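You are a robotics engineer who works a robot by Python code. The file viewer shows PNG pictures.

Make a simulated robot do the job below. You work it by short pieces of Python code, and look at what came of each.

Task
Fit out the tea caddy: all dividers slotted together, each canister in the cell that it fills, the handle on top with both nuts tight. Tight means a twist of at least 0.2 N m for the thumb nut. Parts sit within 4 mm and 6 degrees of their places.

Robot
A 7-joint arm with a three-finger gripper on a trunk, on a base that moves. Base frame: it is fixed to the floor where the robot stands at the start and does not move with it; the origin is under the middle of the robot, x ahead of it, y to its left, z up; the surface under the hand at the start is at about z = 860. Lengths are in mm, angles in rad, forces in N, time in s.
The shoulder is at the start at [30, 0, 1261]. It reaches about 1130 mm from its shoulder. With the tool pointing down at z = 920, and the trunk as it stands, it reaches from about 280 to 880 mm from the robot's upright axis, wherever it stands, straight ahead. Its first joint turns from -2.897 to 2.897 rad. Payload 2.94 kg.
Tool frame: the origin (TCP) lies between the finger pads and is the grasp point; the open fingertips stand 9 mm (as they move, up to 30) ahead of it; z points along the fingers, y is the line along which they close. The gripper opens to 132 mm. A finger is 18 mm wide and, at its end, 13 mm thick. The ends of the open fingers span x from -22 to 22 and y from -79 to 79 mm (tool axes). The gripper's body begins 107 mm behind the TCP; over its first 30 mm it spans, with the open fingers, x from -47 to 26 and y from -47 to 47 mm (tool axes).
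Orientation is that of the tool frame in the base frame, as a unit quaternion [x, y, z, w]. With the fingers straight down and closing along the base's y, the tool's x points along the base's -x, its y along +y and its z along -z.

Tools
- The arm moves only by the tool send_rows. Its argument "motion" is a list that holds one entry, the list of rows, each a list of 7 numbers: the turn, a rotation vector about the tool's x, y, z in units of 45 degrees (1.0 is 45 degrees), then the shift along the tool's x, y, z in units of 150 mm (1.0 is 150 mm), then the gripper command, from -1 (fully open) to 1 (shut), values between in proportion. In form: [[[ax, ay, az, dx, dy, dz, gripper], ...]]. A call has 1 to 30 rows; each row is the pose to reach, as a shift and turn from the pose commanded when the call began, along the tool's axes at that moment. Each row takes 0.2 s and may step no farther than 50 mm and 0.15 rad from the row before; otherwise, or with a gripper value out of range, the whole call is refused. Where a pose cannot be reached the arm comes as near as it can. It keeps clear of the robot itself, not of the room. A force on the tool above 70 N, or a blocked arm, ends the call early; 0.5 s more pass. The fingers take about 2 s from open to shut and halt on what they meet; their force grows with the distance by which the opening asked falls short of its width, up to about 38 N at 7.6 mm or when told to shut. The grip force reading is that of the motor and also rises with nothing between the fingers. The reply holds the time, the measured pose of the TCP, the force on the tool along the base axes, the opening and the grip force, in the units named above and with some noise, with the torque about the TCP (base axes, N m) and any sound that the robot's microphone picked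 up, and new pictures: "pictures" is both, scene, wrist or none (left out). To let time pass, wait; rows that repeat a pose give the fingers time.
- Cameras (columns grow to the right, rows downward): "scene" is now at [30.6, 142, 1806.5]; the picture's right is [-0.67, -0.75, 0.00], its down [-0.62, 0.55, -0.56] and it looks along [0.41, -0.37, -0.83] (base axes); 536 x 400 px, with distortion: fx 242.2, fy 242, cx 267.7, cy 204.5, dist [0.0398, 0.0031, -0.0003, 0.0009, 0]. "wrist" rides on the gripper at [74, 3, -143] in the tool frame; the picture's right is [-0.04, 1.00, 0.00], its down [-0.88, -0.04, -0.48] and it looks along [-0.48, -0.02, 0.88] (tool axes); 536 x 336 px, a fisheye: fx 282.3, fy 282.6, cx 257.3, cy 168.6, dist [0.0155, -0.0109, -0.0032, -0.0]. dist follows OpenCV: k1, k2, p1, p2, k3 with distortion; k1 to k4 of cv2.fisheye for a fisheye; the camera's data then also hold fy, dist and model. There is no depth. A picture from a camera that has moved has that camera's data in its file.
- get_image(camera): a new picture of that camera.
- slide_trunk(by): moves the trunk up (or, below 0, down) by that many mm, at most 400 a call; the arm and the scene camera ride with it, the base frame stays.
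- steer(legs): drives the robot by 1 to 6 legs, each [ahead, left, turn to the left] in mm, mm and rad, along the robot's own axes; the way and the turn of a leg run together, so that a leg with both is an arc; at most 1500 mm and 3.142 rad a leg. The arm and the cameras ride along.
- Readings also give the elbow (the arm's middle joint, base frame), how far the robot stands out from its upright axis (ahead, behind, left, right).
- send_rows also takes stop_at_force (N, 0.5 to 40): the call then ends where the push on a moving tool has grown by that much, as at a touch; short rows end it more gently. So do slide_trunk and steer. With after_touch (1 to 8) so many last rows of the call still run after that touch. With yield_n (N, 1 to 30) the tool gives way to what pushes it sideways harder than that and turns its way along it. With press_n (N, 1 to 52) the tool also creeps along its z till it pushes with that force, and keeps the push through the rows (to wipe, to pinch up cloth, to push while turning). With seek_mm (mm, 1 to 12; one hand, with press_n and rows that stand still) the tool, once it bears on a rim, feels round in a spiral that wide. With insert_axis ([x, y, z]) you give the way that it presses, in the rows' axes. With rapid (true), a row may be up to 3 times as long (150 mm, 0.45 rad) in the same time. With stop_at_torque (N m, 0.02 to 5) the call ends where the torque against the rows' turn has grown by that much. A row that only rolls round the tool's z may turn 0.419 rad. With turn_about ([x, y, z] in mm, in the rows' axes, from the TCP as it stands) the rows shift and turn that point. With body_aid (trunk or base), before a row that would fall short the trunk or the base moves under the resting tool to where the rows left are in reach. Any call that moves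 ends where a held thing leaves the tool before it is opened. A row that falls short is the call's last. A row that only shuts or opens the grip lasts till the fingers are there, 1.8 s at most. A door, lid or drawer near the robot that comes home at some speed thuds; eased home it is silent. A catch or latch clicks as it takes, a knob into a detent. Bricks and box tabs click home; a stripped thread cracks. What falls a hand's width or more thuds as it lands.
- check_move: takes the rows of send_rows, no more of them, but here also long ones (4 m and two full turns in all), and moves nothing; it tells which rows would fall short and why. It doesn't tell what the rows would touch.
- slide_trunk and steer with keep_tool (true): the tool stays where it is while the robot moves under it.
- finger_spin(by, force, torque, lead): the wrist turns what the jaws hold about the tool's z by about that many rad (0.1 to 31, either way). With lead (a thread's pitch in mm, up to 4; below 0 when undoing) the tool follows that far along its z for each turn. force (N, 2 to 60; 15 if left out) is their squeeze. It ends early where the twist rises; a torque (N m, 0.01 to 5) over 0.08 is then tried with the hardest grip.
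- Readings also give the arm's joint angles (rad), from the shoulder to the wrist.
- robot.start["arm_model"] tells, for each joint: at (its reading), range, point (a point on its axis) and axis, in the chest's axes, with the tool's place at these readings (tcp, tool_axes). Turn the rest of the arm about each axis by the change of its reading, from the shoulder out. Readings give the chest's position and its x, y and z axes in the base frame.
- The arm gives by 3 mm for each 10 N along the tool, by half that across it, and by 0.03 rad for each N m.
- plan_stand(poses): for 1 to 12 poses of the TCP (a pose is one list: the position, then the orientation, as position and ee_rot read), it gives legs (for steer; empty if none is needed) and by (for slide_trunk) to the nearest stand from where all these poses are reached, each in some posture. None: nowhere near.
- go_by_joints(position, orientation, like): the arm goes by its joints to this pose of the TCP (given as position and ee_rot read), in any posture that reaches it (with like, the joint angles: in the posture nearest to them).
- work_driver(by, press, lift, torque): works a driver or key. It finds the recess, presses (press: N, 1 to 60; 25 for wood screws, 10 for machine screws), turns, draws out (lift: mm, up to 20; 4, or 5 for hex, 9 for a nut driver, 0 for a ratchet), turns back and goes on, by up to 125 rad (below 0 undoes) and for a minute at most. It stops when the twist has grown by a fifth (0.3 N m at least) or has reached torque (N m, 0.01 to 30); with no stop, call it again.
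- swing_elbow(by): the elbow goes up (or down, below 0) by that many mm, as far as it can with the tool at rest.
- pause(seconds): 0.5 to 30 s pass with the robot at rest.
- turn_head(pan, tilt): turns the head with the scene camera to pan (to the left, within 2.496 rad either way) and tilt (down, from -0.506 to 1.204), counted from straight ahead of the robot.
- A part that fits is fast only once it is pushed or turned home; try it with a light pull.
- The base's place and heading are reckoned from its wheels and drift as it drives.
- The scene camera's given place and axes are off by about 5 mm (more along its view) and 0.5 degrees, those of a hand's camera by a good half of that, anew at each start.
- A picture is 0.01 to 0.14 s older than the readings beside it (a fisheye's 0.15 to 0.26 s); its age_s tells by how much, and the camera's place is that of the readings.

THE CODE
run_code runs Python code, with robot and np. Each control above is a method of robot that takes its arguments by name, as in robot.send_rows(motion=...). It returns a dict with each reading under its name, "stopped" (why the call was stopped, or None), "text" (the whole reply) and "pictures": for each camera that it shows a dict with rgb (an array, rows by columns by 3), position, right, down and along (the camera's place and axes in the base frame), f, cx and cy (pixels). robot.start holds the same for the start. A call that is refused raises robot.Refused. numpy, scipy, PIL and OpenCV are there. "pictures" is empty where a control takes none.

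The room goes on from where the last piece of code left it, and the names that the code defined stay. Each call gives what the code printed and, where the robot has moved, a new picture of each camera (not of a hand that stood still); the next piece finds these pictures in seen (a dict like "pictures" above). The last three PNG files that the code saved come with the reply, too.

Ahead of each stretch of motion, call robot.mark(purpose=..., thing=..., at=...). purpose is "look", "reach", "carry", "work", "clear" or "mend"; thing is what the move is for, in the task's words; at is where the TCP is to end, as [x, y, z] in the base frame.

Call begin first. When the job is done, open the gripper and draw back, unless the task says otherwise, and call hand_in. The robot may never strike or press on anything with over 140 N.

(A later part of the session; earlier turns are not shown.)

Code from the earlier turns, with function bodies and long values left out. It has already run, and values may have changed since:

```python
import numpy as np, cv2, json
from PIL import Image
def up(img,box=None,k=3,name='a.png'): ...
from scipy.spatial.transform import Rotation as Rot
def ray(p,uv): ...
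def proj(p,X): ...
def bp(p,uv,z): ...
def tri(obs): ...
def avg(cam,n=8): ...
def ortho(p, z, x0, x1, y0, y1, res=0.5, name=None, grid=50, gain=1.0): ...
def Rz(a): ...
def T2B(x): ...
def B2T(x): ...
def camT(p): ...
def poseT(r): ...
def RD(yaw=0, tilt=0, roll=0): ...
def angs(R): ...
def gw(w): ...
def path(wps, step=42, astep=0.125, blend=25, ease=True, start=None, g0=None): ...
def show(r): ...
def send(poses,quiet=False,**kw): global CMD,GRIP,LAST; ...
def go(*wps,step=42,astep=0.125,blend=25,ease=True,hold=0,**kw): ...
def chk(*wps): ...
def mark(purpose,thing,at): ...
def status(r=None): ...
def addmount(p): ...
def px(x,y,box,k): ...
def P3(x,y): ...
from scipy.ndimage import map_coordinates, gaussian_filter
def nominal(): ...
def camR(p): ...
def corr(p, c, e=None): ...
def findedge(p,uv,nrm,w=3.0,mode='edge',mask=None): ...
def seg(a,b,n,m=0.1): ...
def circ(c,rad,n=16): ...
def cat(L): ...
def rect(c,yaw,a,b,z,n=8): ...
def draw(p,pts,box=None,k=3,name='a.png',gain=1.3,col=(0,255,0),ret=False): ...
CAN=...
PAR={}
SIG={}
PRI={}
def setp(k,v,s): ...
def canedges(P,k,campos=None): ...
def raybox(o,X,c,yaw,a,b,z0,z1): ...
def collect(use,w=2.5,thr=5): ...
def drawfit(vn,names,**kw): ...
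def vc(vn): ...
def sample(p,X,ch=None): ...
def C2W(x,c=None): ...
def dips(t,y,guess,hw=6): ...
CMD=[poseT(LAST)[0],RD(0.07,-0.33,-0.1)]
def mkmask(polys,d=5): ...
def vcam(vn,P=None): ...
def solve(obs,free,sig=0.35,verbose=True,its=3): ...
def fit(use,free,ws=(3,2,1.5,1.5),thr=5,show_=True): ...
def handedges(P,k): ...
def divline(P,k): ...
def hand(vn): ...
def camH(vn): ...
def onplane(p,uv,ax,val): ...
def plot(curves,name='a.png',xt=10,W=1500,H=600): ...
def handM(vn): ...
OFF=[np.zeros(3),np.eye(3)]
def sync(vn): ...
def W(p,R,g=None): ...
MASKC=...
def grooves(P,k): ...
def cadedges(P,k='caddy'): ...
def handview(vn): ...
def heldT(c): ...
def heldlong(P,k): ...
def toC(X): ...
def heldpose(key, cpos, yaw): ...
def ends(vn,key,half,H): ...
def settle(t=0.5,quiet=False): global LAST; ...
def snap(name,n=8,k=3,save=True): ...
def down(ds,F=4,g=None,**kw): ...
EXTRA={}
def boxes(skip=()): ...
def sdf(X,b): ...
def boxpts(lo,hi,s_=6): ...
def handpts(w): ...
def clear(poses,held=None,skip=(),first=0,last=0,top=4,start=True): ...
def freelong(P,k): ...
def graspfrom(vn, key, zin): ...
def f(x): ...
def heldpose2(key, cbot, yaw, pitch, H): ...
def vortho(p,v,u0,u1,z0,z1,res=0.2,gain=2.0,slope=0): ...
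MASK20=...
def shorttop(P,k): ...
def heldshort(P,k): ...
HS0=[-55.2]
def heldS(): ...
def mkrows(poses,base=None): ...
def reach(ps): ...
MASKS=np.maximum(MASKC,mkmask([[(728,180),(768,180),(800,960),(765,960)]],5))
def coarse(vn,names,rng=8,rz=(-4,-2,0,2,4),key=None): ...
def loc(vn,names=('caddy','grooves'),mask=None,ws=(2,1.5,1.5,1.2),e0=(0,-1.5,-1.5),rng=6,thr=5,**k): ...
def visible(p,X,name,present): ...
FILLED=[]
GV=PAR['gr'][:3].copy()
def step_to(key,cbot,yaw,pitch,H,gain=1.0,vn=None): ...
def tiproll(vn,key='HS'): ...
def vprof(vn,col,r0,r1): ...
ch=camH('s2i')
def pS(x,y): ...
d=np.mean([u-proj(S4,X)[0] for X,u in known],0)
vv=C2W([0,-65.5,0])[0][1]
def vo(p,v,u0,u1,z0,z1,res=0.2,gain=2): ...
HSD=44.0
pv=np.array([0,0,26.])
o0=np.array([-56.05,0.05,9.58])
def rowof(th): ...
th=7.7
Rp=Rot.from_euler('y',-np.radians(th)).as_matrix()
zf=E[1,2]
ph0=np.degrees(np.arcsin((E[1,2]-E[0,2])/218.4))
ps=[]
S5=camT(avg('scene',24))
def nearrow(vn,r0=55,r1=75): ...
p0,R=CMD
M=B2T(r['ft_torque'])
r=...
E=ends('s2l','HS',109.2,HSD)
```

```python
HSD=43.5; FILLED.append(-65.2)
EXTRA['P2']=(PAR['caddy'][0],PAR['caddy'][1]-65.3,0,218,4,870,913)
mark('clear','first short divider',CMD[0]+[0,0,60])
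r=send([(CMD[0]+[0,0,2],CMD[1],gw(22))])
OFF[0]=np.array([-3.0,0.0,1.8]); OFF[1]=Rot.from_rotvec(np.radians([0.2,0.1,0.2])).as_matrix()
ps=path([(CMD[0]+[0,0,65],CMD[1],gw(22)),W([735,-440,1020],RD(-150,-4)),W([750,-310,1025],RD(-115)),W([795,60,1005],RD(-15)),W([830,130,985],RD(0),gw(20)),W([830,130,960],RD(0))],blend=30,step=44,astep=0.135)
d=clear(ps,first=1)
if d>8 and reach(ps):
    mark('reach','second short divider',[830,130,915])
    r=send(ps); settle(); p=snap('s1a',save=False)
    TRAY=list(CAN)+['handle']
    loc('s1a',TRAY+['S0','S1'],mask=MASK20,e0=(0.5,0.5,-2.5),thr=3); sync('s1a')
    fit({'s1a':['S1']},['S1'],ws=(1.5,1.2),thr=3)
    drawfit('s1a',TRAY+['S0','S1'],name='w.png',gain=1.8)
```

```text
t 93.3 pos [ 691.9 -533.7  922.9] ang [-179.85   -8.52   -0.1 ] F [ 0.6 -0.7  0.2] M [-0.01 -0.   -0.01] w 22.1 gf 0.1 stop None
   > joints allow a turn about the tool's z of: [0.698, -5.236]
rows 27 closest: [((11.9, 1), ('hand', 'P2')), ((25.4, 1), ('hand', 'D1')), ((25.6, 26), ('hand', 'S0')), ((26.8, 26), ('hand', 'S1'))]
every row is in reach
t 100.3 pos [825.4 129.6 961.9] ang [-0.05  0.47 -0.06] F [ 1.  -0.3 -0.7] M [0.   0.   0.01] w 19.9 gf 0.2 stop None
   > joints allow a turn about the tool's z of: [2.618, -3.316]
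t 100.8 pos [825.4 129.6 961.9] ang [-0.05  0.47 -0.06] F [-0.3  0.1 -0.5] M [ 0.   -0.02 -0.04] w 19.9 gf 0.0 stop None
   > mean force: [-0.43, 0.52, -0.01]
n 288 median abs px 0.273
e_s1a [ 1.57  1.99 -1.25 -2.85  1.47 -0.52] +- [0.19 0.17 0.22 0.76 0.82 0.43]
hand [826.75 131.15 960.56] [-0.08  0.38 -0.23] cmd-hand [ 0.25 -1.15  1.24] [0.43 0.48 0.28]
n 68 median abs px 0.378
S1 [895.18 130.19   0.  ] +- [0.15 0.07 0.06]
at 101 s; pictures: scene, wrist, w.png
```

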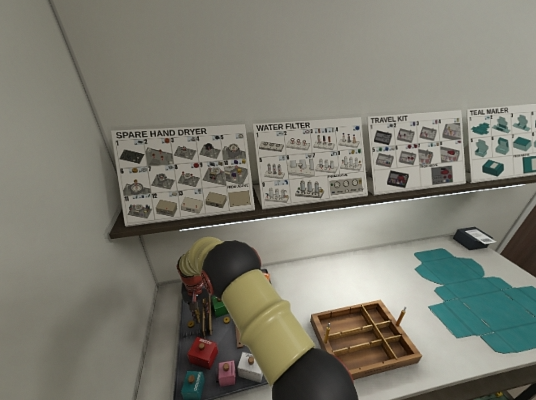

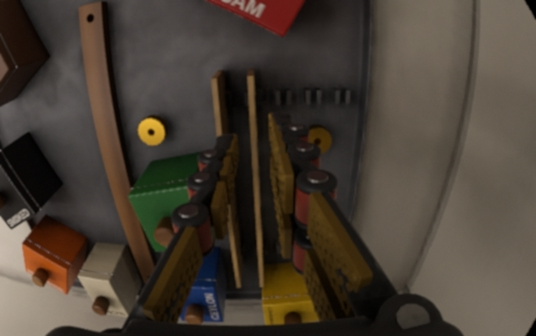

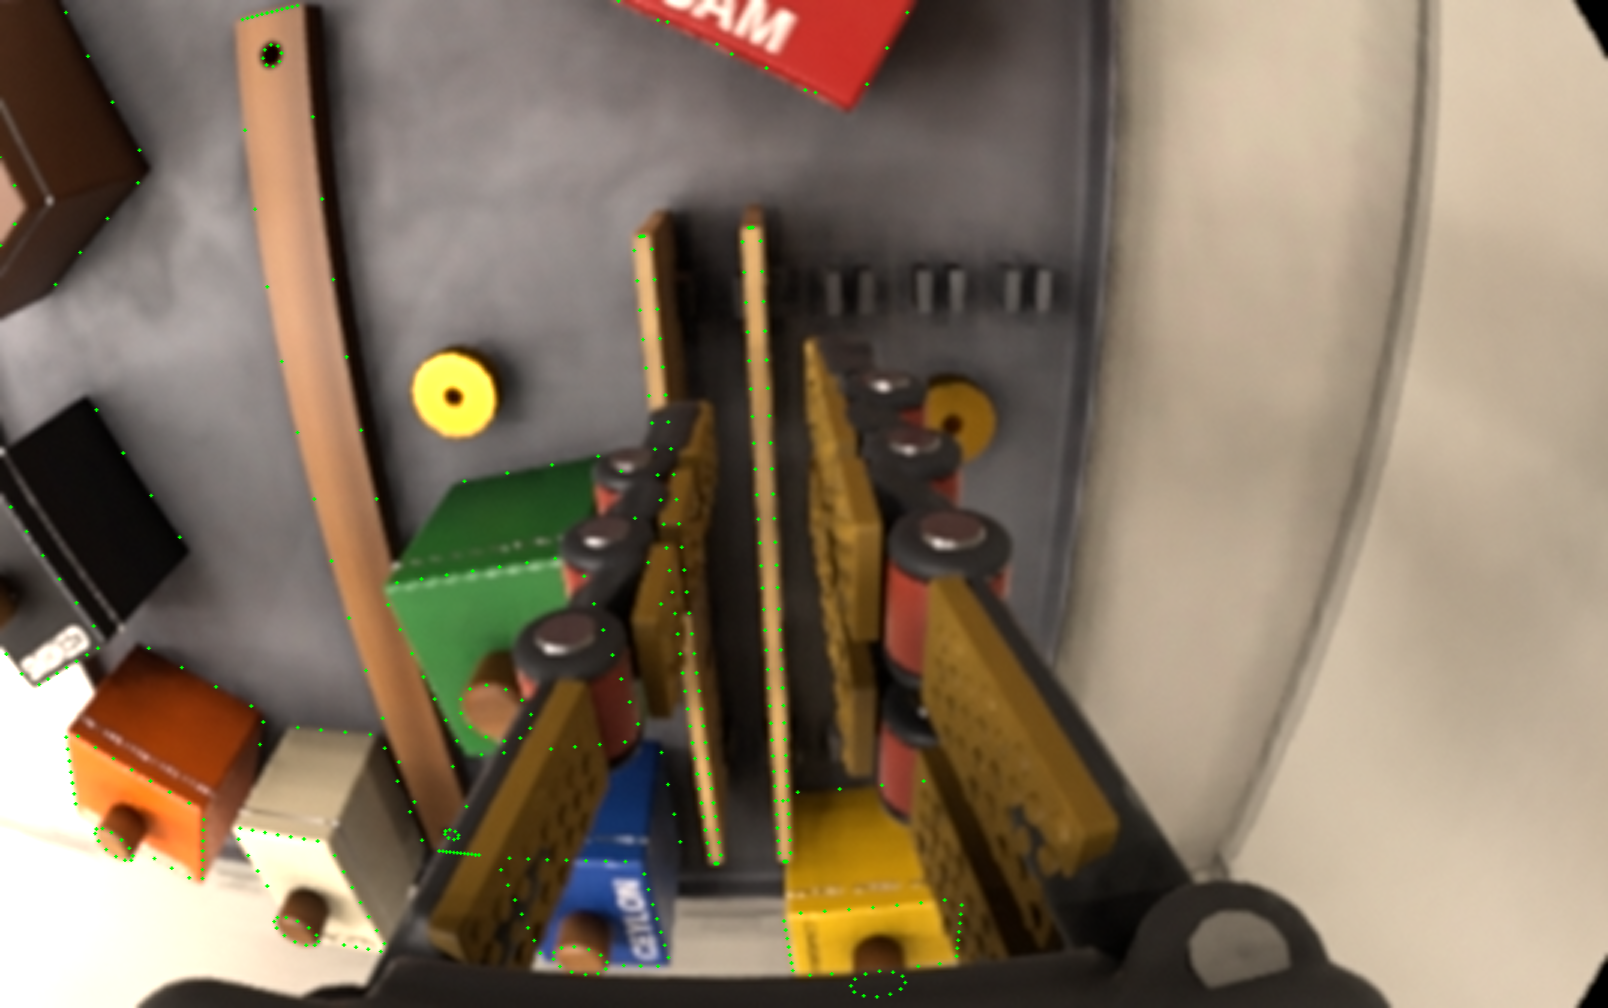

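```python
g=np.array([832.0,PAR['S1'][1],915.5]); Rg=RD(0.0)
ps=[W(g+[0,0,33],Rg,gw(13)),W(g+[0,0,20],Rg,gw(12)),W(g+[0,0,8],Rg,gw(12)),W(g,Rg,gw(12))]
r=send(ps); r=send([(CMD[0],CMD[1],1.0)]); p=snap('s1b',save=False)
HS0[0]=-63.2
setp('HS',[-63.2,0,10.3,0,0],[3,3,1.0,2,0.25]); fit({handview('s1b'):['HS']},['HS'],ws=(3,2,1.5,1.5),thr=3)
drawfit('Hs1b',['HS'],box=(200,0,320,336),k=4,name='a.png',gain=2)
del EXTRA['S1']
c0_=CMD[0].copy(); Rc=CMD[1].copy()
OFF[0]=np.array([0.5,1.5,1.0]); OFF[1]=Rot.from_rotvec(np.radians([0.35,0.35,0.25])).as_matrix()
tp,tR=heldpose2('HS',[0,GV[1],9],0,0,HSD)
ps=[(c0_+[0,0.3,10],Rc,1.0),(c0_+[0,0.3,30],Rc,1.0)]
ps+=path([(c0_+[0,0,62],Rc),W([795,95,1012],RD(0)),W([700,-150,1060],RD(0)),W([625,-270,1105],RD(0)),W([590,-370,1105],RD(0)),W([576,-470,1030],RD(0)),W([576,-484,995],RD(0)),W(tp,tR)],step=44,blend=25,start=ps[-1])
d=clear(ps,heldS(),first=3,top=6); print(tp); reach(ps)
```

```text
t 102.1 pos [833.2 130.7 917.1] ang [-0.05 -0.16  0.44] F [-0.4  1.  -0.2] M [ 0.   -0.01  0.  ] w 12.2 gf 0.1 stop None
   > joints allow a turn about the tool's z of: [2.618, -3.316]
t 103.0 pos [831.6 129.6 917.1] ang [-0.05 -0.14  0.22] F [-0.1  0.2 -0.3] M [0.01 0.02 0.  ] w 4.4 gf 35.6 stop None
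   > mean force: [0.11, 0.14, -0.28]
   > joints allow a turn about the tool's z of: [2.618, -3.316]
n 64 median abs px 0.292
HS [-62.97  -0.02  10.02  -0.03   0.07] +- [0.21 0.06 0.55 0.04 0.21]
rows 22 closest: [((8.0, 21), ('held', 'wall far')), ((9.3, 21), ('held', 'wall near')), ((14.5, 21), ('held', 'D1')), ((14.9, 21), ('held', 'D2')), ((19.3, 3), ('held', 'yellow')), ((20.3, 4), ('held', 'green knob'))]
[ 575.62332073 -484.00114336  971.53161517]
every row is in reach
at 103 s; pictures: scene, wrist, a.png
```

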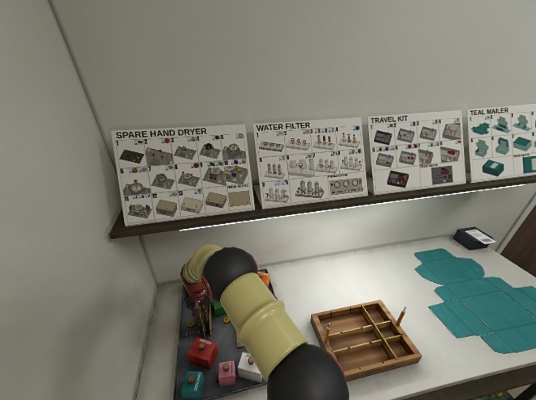

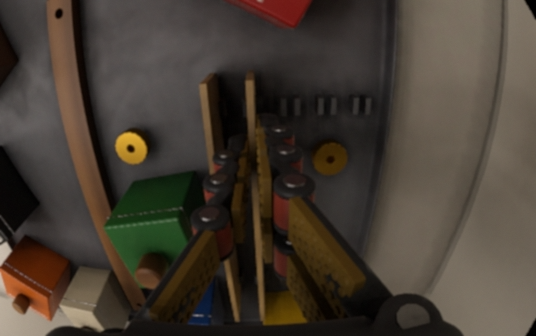

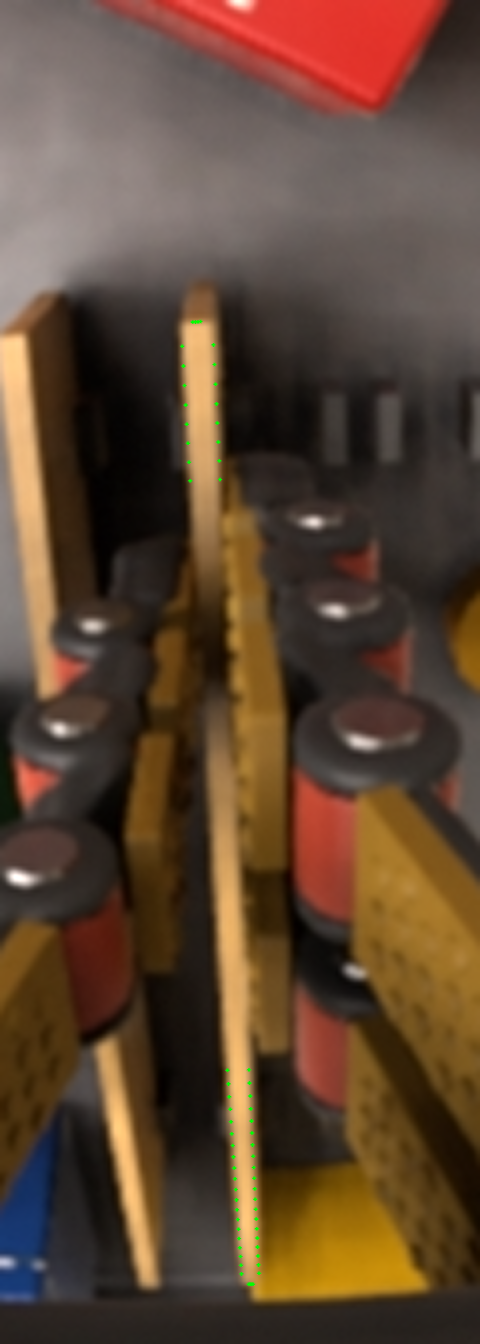

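```python
mark('carry','second short divider',heldpose2('HS',[0,GV[1],-39.5],0,0,HSD)[0])
r=send(ps); settle(quiet=True)
PRI['HS'][:]=PAR['HS']; SIG['HS'][:]=[0.02,1,0.02,1,0.3]
def measS(vn,pic=False):
    snap(vn,save=False); loc(vn,mask=MASKS); fit({handview(vn):['HS']},['HS'],ws=(1.5,1.2)); E=ends(vn,'HS',109.2,HSD); sync(vn)
    if pic:
        a=drawfit(vn,['caddy','grooves'],gain=1.0,ret=True); Image.fromarray(a).save('w.png')
        drawfit(vn,['caddy','grooves'],box=(215,45,285,100),k=14,name='a.png',gain=1.0)
    return E
MASKS=np.maximum(MASKC,mkmask([[(730,200),(766,200),(800,975),(765,975)]],5))
E=measS('s1c')
r=send([step_to('HS',[0.2,GV[1]+0.3,4],0,0,HSD,0.85)]); settle()
E=measS('s1d',True); print('target v',GV[1]+0.3)
```

```text
t 108.6 pos [ 574.3 -484.2  971.8] ang [-0.05  0.08  0.35] F [0.2 0.5 0.5] M [ 0.04 -0.    0.  ] w 4.4 gf 35.1 stop None
   > joints allow a turn about the tool's z of: [3.665, -2.269]
n 227 median abs px 0.059
e_s1c [-0.83 -2.09 -0.52  2.19 -2.49 -0.3 ] +- [0.16 0.35 0.12 1.03 0.75 0.49]
n 64 median abs px 0.193
HS [-62.97   0.12  10.02  -0.08   0.2 ] +- [0.02 0.05 0.02 0.03 0.12]
bottom ends in caddy frame [[-110.71, -13.36, 9.05], [107.69, -13.52, 9.12]] mid [ -1.51 -13.44   9.09]
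hand [ 574.08 -485.89  971.45] [-0.07  0.22  0.48] cmd-hand [2.05 3.39 1.08] [-0.13  0.5   0.35]
t 110.0 pos [ 573.8 -480.9  966.8] ang [0.29 0.23 0.02] F [-0.6 -0.  -1. ] M [-0.01  0.02 -0.01] w 4.4 gf 35.6 stop None
   > joints allow a turn about the tool's z of: [3.665, -2.269]
t 110.5 pos [ 574.  -481.1  966.7] ang [0.29 0.1  0.13] F [ 0.1 -0.5  0.2] M [-0.03 -0.01  0.  ] w 4.4 gf 36.0 stop None
   > mean force: [0.13, -0.15, -0.04]
n 229 median abs px 0.067
e_s1d [ 0.57 -2.98 -0.52  1.02 -2.2  -1.2 ] +- [0.15 0.34 0.12 1.02 0.72 0.49]
n 64 median abs px 0.154
HS [-62.97   0.1   10.02  -0.07   0.2 ] +- [0.02 0.05 0.02 0.03 0.12]
bottom ends in caddy frame [[-109.88, -12.02, 3.93], [108.52, -11.12, 4.04]] mid [ -0.68 -11.57   3.98]
hand [ 574.9  -484.05  966.33] [0.22 0.23 0.18] cmd-hand [2.69 3.35 1.13] [-0.24  0.52  0.1 ]
target v -11.723443825417181
at 110 s; pictures: scene, wrist, w.png, a.png
```

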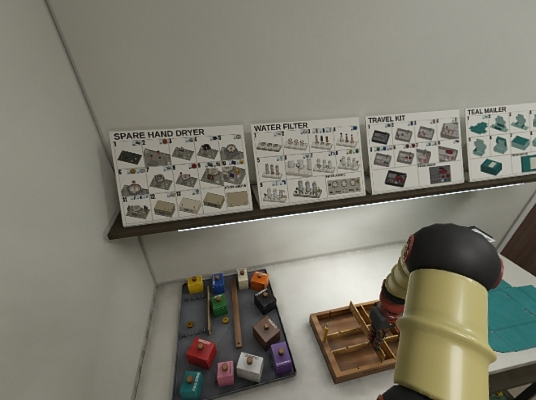

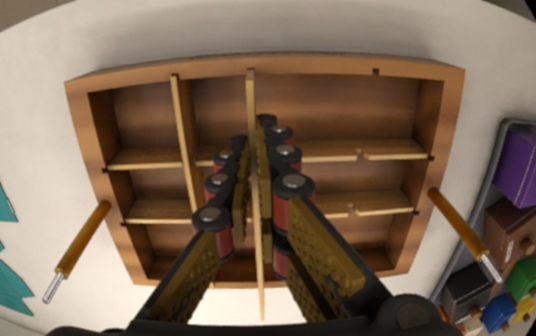

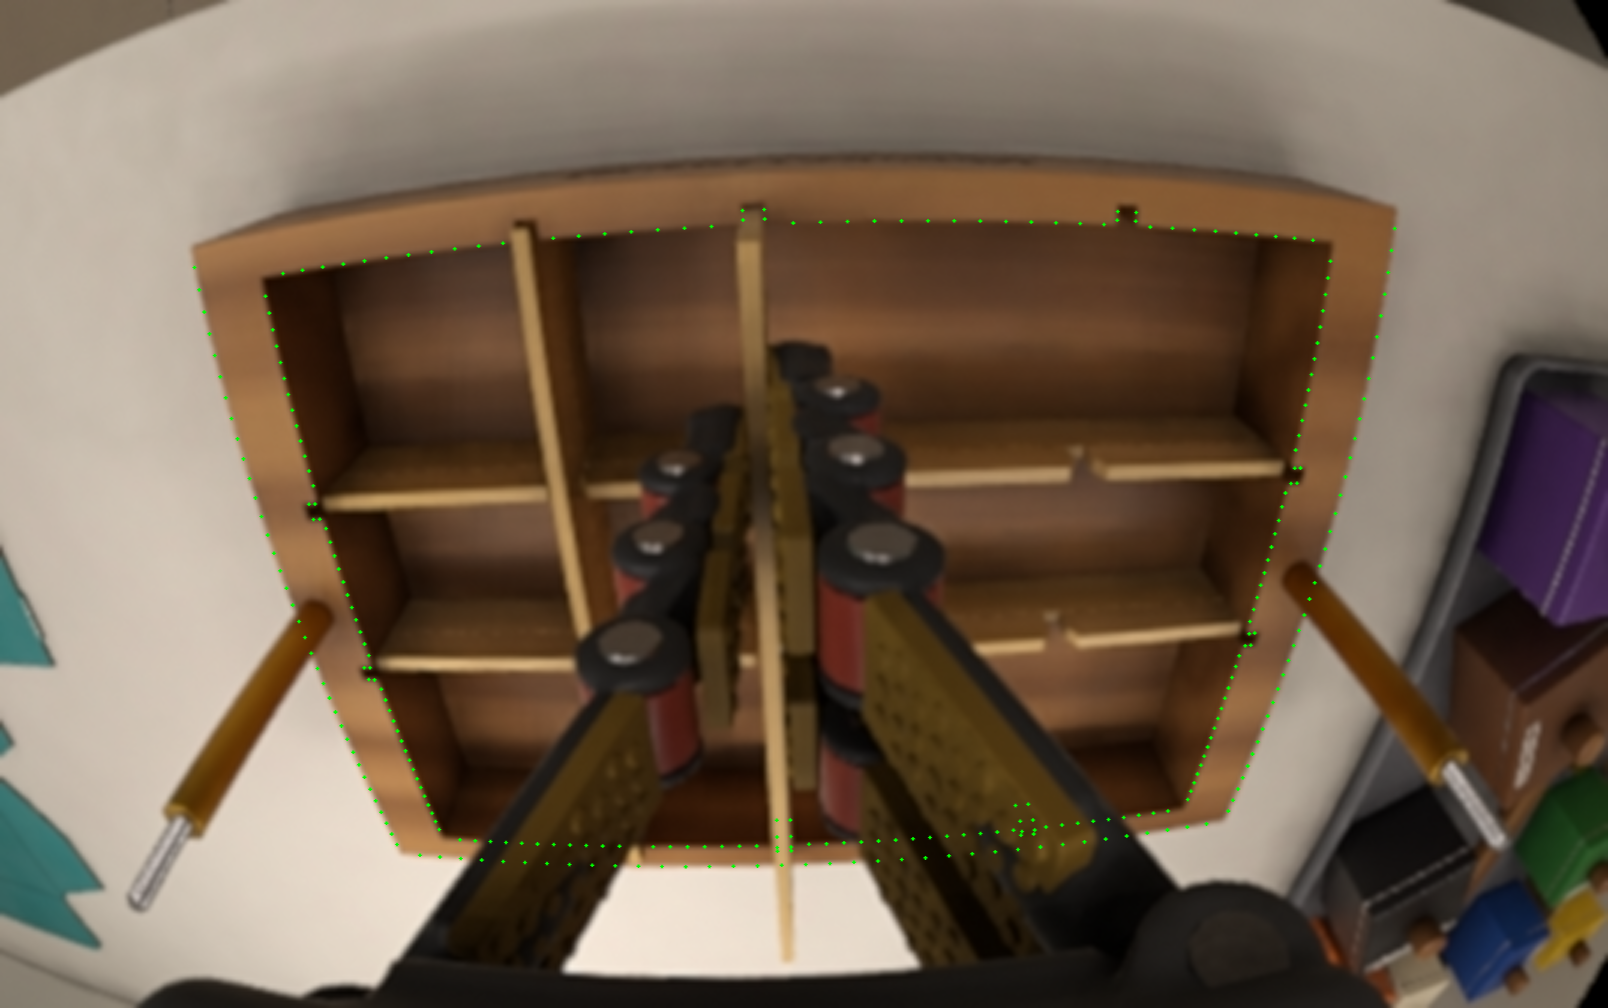

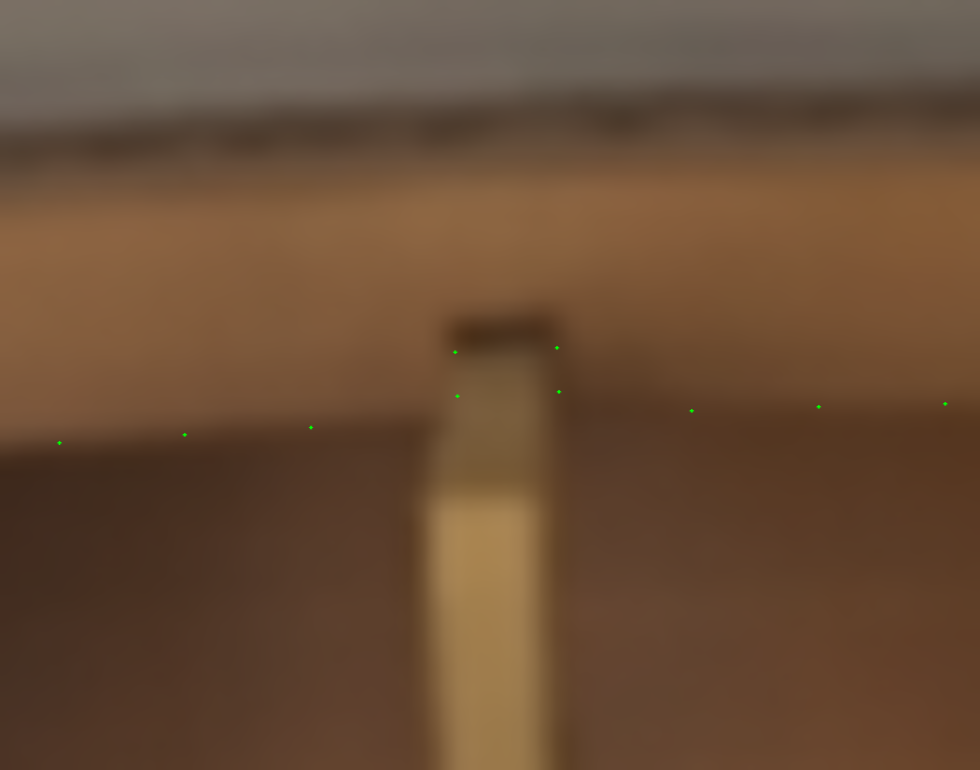

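```python
p1,R1,_=step_to('HS',[-0.4,GV[1]+0.3,4],0,0,HSD,0.9)
r=send([(p1+[0,0,-d],R1,1.0) for d in(1,2.5,4.5,6.5)]); settle()
E=measS('s1e')
```

```text
t 111.4 pos [ 575.6 -479.6  963.9] ang [ 0.29 -0.14  0.22] F [-1.8  1.8 12.4] M [0.18 0.12 0.  ] w 4.4 gf 36.1 stop None
   > joints allow a turn about the tool's z of: [3.665, -2.269]
t 111.9 pos [ 575.6 -479.6  963.9] ang [ 0.29  0.02 -0.23] F [-0.9  2.3 11.5] M [ 0.12  0.18 -0.02] w 4.4 gf 35.4 stop None
   > mean force: [-0.46, 2.62, 12.51]
n 230 median abs px 0.065
e_s1e [-0.14 -5.04  0.52  9.48 -0.36 -2.  ] +- [0.15 0.34 0.11 1.02 0.72 0.48]
n 64 median abs px 0.158
HS [-62.97   0.02  10.02  -0.06   0.24] +- [0.02 0.05 0.02 0.03 0.12]
bottom ends in caddy frame [[-109.42, -11.4, 2.22], [108.97, -10.73, 1.48]] mid [ -0.23 -11.06   1.85]
hand [ 575.55 -483.54  964.4 ] [0.18 0.05 0.32] cmd-hand [ 2.31  3.09 -3.38] [-0.54  0.37 -0.07]
at 112 s; pictures: scene, wrist
```

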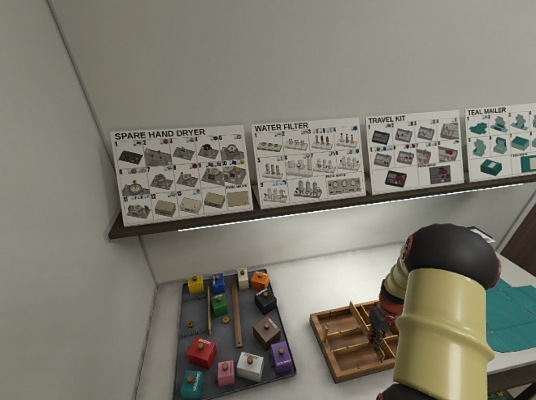

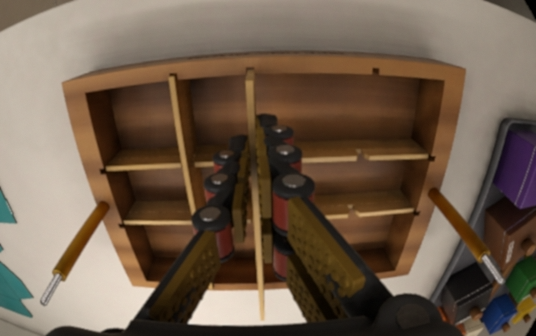

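```python
p0,R=CMD; R2=Rz(np.radians(-0.2))@R
r=send([(p0+np.array([0,-0.2,2.6]),R2,1.0),(p0+np.array([0,-0.5,2.8]),R2,1.0)]); settle()
E=measS('s1f')
```

```text
t 112.6 pos [ 576.4 -481.   962.3] ang [-0.28  0.37 -0.19] F [ 0.2 -0.1 -0.2] M [-0.03  0.03 -0.01] w 4.4 gf 36.2 stop None
   > joints allow a turn about the tool's z of: [3.665, -2.269]
t 113.1 pos [ 576.2 -481.1  962.5] ang [-0.28  0.35 -0.08] F [0.4 0.9 0. ] M [0.02 0.02 0.03] w 4.4 gf 35.8 stop None
   > mean force: [0.04, 0.26, -0.3]
n 229 median abs px 0.065
e_s1f [-0.69 -3.17 -1.19  0.97 -1.73  0.74] +- [0.14 0.33 0.11 0.97 0.7  0.48]
n 64 median abs px 0.183
HS [-62.98   0.18  10.02  -0.15  -0.3 ] +- [0.02 0.05 0.02 0.03 0.13]
bottom ends in caddy frame [[-108.46, -11.92, -2.1], [109.92, -12.46, 0.76]] mid [  0.73 -12.19  -0.67]
hand [ 575.71 -484.05  961.43] [-0.23  0.45 -0.02] cmd-hand [2.15 3.1  2.39] [-0.2   0.78  0.14]
at 113 s; pictures: scene, wrist
```

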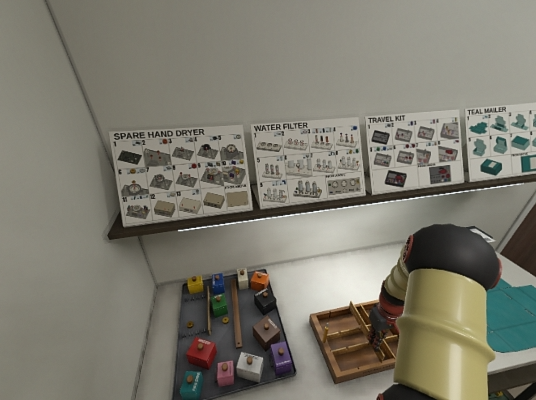

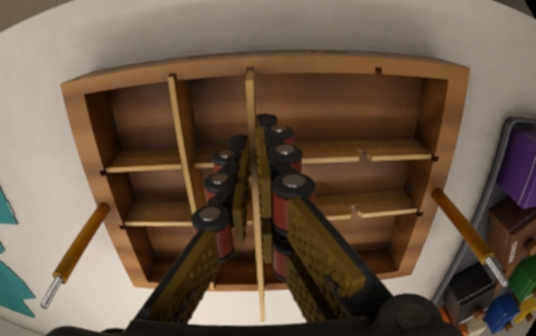

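```python
HSD=45.0
tp,tR=heldpose2('HS',[-0.35,-12.15,-3],0,0.15,HSD); p1,R1,_=W(tp,tR)
R1=Rz(np.radians((angs(CMD[1])[0]-angs(R1)[0])*0.7))@R1
r=send([(p1+[0,0,-d],R1,1.0) for d in(0,2,5,8)],stop_at_force=6)
M=B2T(r['ft_torque'])
E=measS('s1g')
if abs(M[1])<0.15 and not r['stopped']:
    du=np.clip(-0.35-E[:,0].mean(),-0.6,0.6); p0,R=CMD
    r=send([(p0+[du,0,-d],R,1.0) for d in np.cumsum([3,4,4,4,4,4,3,2,2,2,2])],stop_at_force=8)
    E=measS('s1h',True)
```

```text
t 114.3 pos [ 575.7 -480.9  953.9] ang [-0.16 -0.77 -0.32] F [-0.1 -0.9 -0.8] M [ 0.02  0.   -0.02] w 4.4 gf 35.3 stop None
   > joints allow a turn about the tool's z of: [3.665, -2.269]
n 229 median abs px 0.065
e_s1g [-0.86 -3.64  0.86  2.81 -0.88  0.17] +- [0.13 0.32 0.11 0.97 0.68 0.47]
n 64 median abs px 0.186
HS [-62.98   0.13  10.02  -0.12  -0.29] +- [0.02 0.05 0.02 0.03 0.13]
bottom ends in caddy frame [[-110.33, -12.14, -9.27], [108.06, -12.5, -10.92]] mid [ -1.14 -12.32 -10.09]
hand [ 574.97 -484.1   954.8 ] [-0.15 -0.72 -0.15] cmd-hand [2.66 3.01 1.18] [-0.05  0.5   0.11]
t 117.2 pos [ 578.4 -479.9  925.4] ang [-0.28 -0.65 -0.42] F [-1.9 -0.3  0.8] M [-0.04 -0.12  0.07] w 4.4 gf 35.3 stop stopped in row 11: the force on the tool changed by as much as was asked; the commanded pose now lies on the row's line, as far along as the tool got
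   > joints allow a turn about the tool's z of: [3.665, -2.269]
   > stopped in row 11: the force on the tool changed by as much as was asked; the commanded pose now lies on the row's line, as far along as the tool got
n 202 median abs px 0.069
e_s1h [-2.34 -4.9  -1.31  4.44 -1.83  2.09] +- [0.12 0.29 0.1  0.9  0.76 0.45]
n 64 median abs px 0.317
HS [-62.97   0.07  10.02  -0.03  -0.37] +- [0.02 0.06 0.02 0.04 0.12]
bottom ends in caddy frame [[-108.78, -11.95, -40.18], [109.62, -12.67, -40.83]] mid [  0.42 -12.31 -40.5 ]
hand [ 576.29 -484.01  924.2 ] [-0.16 -0.54 -0.16] cmd-hand [2.07 4.14 1.2 ] [-0.25  0.1  -0.12]
at 117 s; pictures: scene, wrist, w.png, a.png
```

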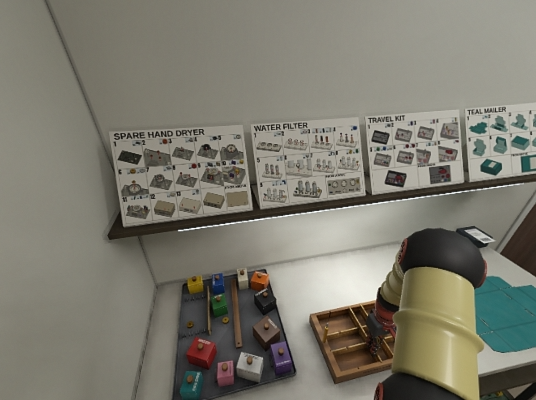

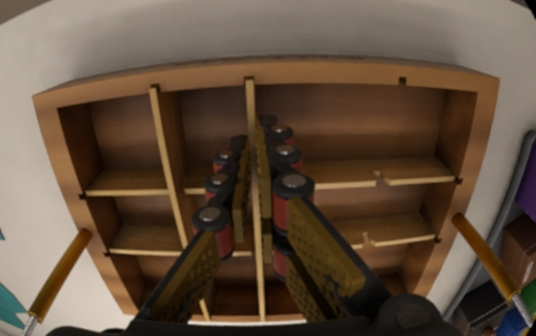

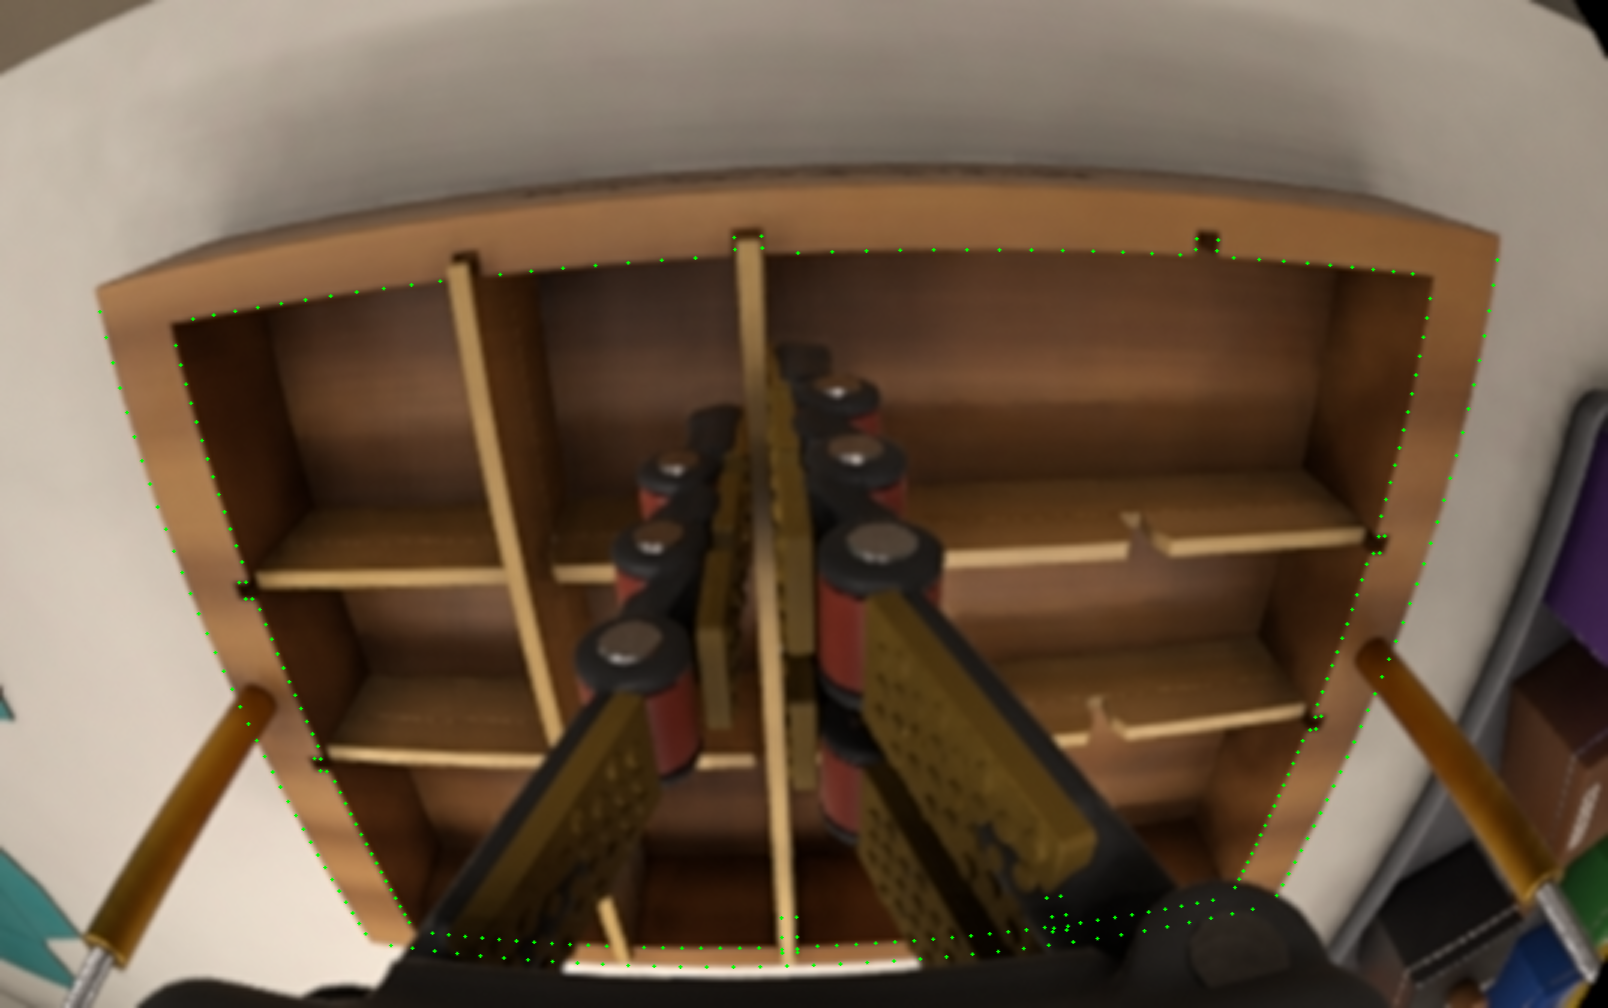

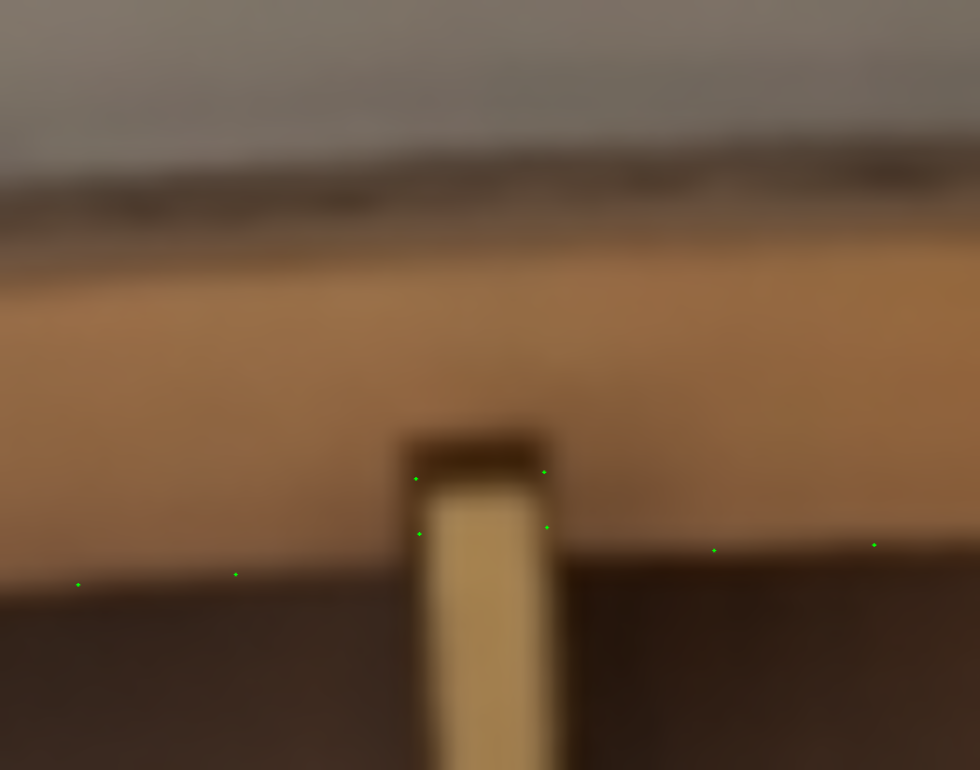

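```python
FILLED.append(-12.0)
EXTRA['P1']=(PAR['caddy'][0],PAR['caddy'][1]-12.2,0,218,4,870,914)
mark('clear','second short divider',CMD[0]+[0,0,60])
r=send([(CMD[0],CMD[1],gw(22))])
OFF[0]=np.array([0.5,0.0,1.2]); OFF[1]=Rot.from_rotvec(np.radians([0.1,0.3,0.1])).as_matrix()
ps=path([(CMD[0]+[0,0,70],CMD[1],gw(22)),W([570,-400,1030],RD(0)),W([575,-290,1045],RD(0)),W([790,50,1010],RD(0)),W([838,105,985],RD(0),gw(20)),W([838,105,962],RD(0))],blend=30,step=44)
d=clear(ps,first=1)
if d>8 and reach(ps):
    mark('reach','third short divider',[839,105,915])
    r=send(ps); settle(); p=snap('s0a',save=False)
    loc('s0a',TRAY+['S0'],mask=MASK20,e0=(0.5,0.5,-2.5),thr=3); sync('s0a')
    fit({'s0a':['S0']},['S0'],ws=(1.5,1.2),thr=3)
    drawfit('s0a',TRAY+['S0'],name='w.png',gain=1.8)
    g=np.array([838.0,PAR['S0'][1],915.5]); Rg=RD(PAR['S0'][2])
    ps=[W(g+[0,0,33],Rg,gw(14)),W(g+[0,0,20],Rg,gw(14)),W(g+[0,0,8],Rg,gw(14)),W(g,Rg,gw(14))]; clear(ps)
```

```text
t 118.2 pos [ 577.  -479.1  925.6] ang [-0.28 -0.65 -0.42] F [ 0.5 -0.4  1.1] M [-0.02  0.02  0.01] w 22.1 gf 0.0 stop None
   > mean force: [-1.22, -0.53, 0.53]
   > joints allow a turn about the tool's z of: [3.665, -2.269]
rows 19 closest: [((16.8, 18), ('hand', 'green')), ((17.9, 1), ('hand', 'P1')), ((27.2, 16), ('hand', 'shelf')), ((28.3, 1), ('hand', 'D2'))]
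every row is in reach
t 123.6 pos [835.5 103.5 966. ] ang [ 0.29 -0.38  0.31] F [ 0.3 -0.8  0. ] M [ 0.02 -0.03 -0.01] w 19.9 gf 0.1 stop None
   > joints allow a turn about the tool's z of: [2.618, -3.316]
t 124.1 pos [835.4 103.7 966. ] ang [ 0.29 -0.38  0.31] F [ 0.1  0.5 -0.6] M [-0.03 -0.02 -0.03] w 19.9 gf 0.1 stop None
   > mean force: [0.04, 0.12, -0.18]
n 240 median abs px 0.219
e_s0a [ 1.23  0.65 -1.78 -1.92  0.14 -2.54] +- [0.25 0.21 0.24 0.92 0.96 0.49]
hand [836.65 103.95 964.22] [ 0.15 -0.39  0.2 ] cmd-hand [ 1.85  1.05 -1.02] [-0.1  -0.09 -0.05]
n 68 median abs px 0.185
S0 [895.52 105.06  -0.05] +- [0.15 0.06 0.05]
rows 4 closest: [((4.9, 3), ('hand', 'S0')), ((12.3, 3), ('hand', 'green')), ((23.6, 3), ('hand', 'table')), ((38.6, 0), ('hand', 'green knob'))]
at 124 s; pictures: scene, wrist, w.png
```

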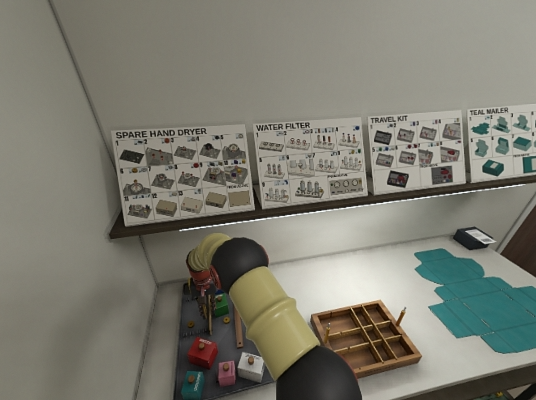

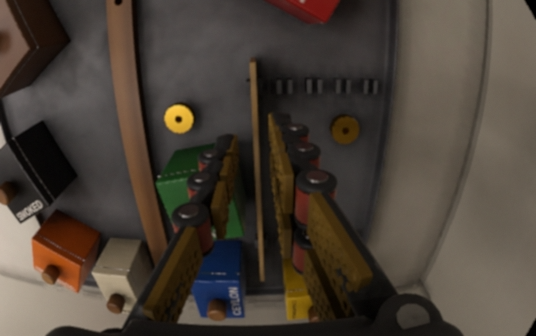

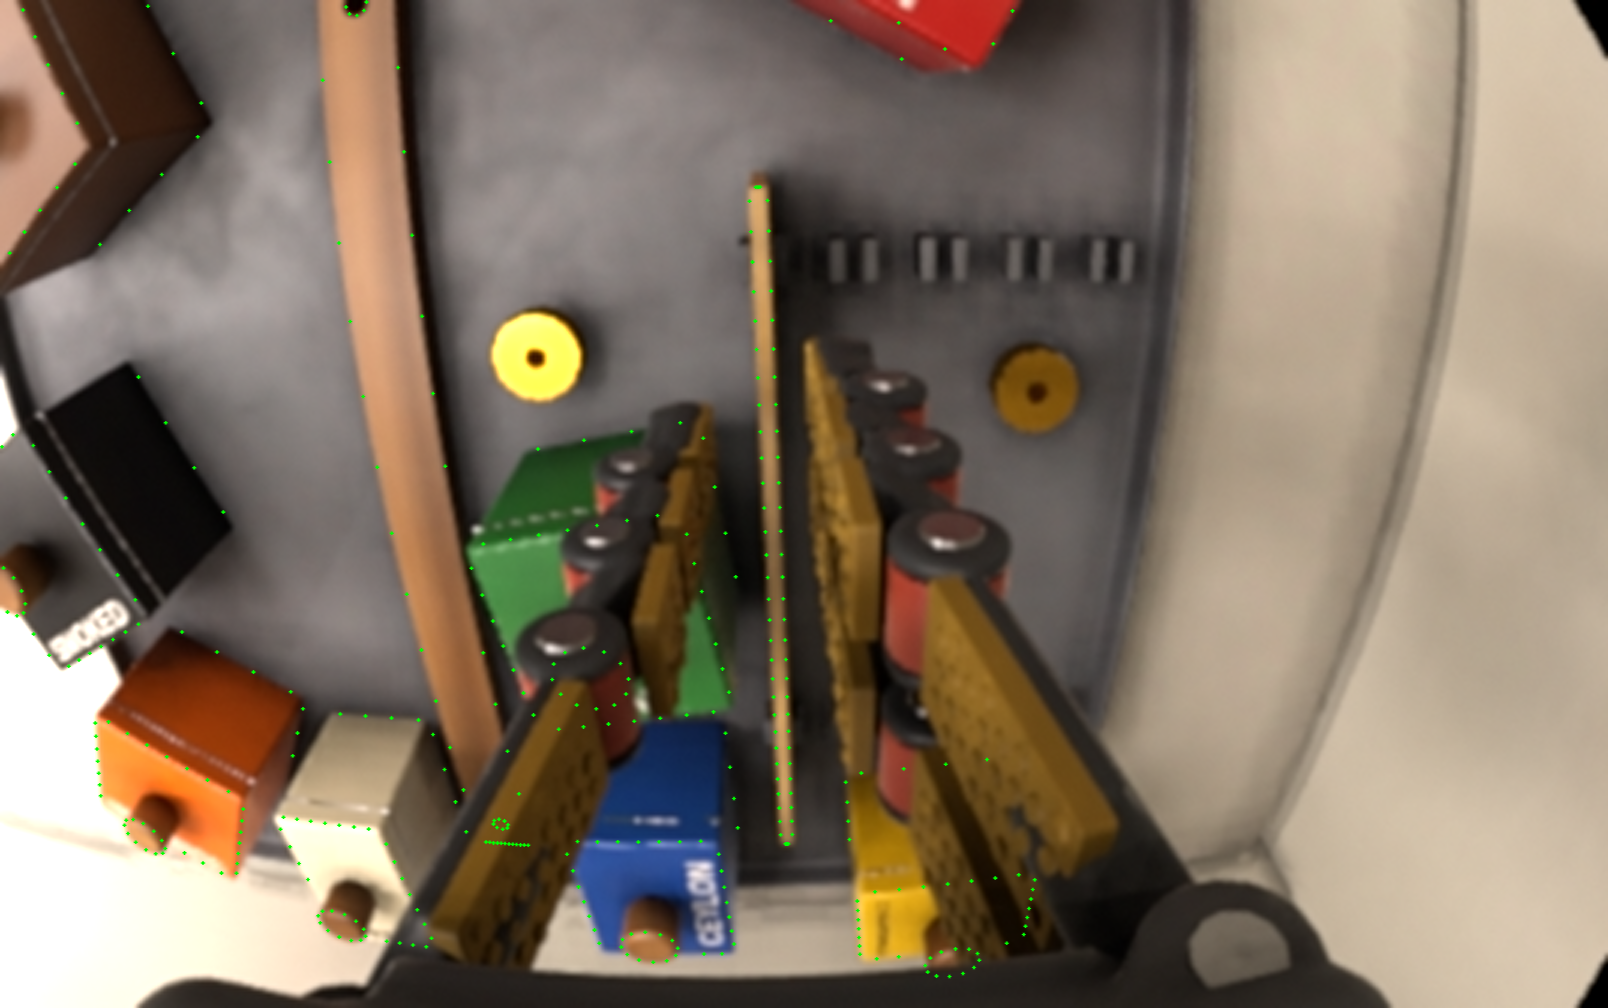

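```python
r=send(ps); r=send([(CMD[0],CMD[1],1.0)]); p=snap('s0b',save=False)
HS0[0]=-57.5
setp('HS',[-57.5,0,10.3,0,0],[3,3,1.0,2,0.25]); fit({handview('s0b'):['HS']},['HS'],ws=(3,2,1.5,1.5),thr=3)
drawfit('Hs0b',['HS'],box=(200,0,320,336),k=4,name='b.png',gain=2)
del EXTRA['S0']
c0_=CMD[0].copy(); Rc=CMD[1].copy()
OFF[0]=np.array([1.5,3.5,-0.5]); OFF[1]=Rot.from_rotvec(np.radians([0.2,0.0,0.1])).as_matrix()
tp,tR=heldpose2('HS',[0,GV[0]-0.3,9],-180,0,HSD)
ps=[(c0_+[0,0.3,10],Rc,1.0),(c0_+[0,0.3,30],Rc,1.0)]
ps+=path([(c0_+[0,0,62],Rc),W([805,90,1014],RD(-3)),W([770,-100,1018],RD(-55)),W([750,-310,1018],RD(-108)),W([725,-395,1010],RD(-150)),W([697,-397,995],RD(-180)),W(tp,tR)],step=46,astep=0.14,blend=20,start=ps[-1])
d=clear(ps,heldS(),first=3,top=6)
if d>6 and reach(ps) and 3<r['gripper_width']<6:
    mark('carry','third short divider',heldpose2('HS',[0,GV[0],-40],-180,0,HSD)[0])
    r=send(ps); settle(quiet=True)
    PRI['HS'][:]=PAR['HS']; SIG['HS'][:]=[0.02,1,0.02,1,0.3]
    MASKS=np.maximum(MASKC,mkmask([[(728,180),(768,180),(800,960),(765,960)]],5))
    E=measS('s0c',True)
```

```text
t 125.5 pos [837.9 105.8 916.9] ang [ 0.29 -0.11 -0.01] F [-0.8 -0.1  0.5] M [ 0.01 -0.02  0.02] w 13.9 gf 0.0 stop None
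   > joints allow a turn about the tool's z of: [2.618, -3.316]
t 126.7 pos [837.6 106.3 916.9] ang [ 0.18 -0.23 -0.02] F [-0.9 -0.5 -0.1] M [-0.04  0.02 -0.05] w 4.0 gf 35.6 stop None
   > mean force: [-0.02, -0.28, 0.01]
   > joints allow a turn about the tool's z of: [2.618, -3.316]
n 64 median abs px 0.196
HS [-57.64   0.08   9.51   0.14  -0.04] +- [0.18 0.05 0.53 0.03 0.22]
rows 28 closest: [((6.0, 3), ('held', 'green')), ((9.1, 27), ('held', 'wall far')), ((9.1, 27), ('held', 'wall near')), ((12.4, 3), ('held', 'blue')), ((13.0, 4), ('held', 'green knob')), ((15.1, 27), ('held', 'D1'))]
at 127 s; pictures: scene, wrist, b.png
```

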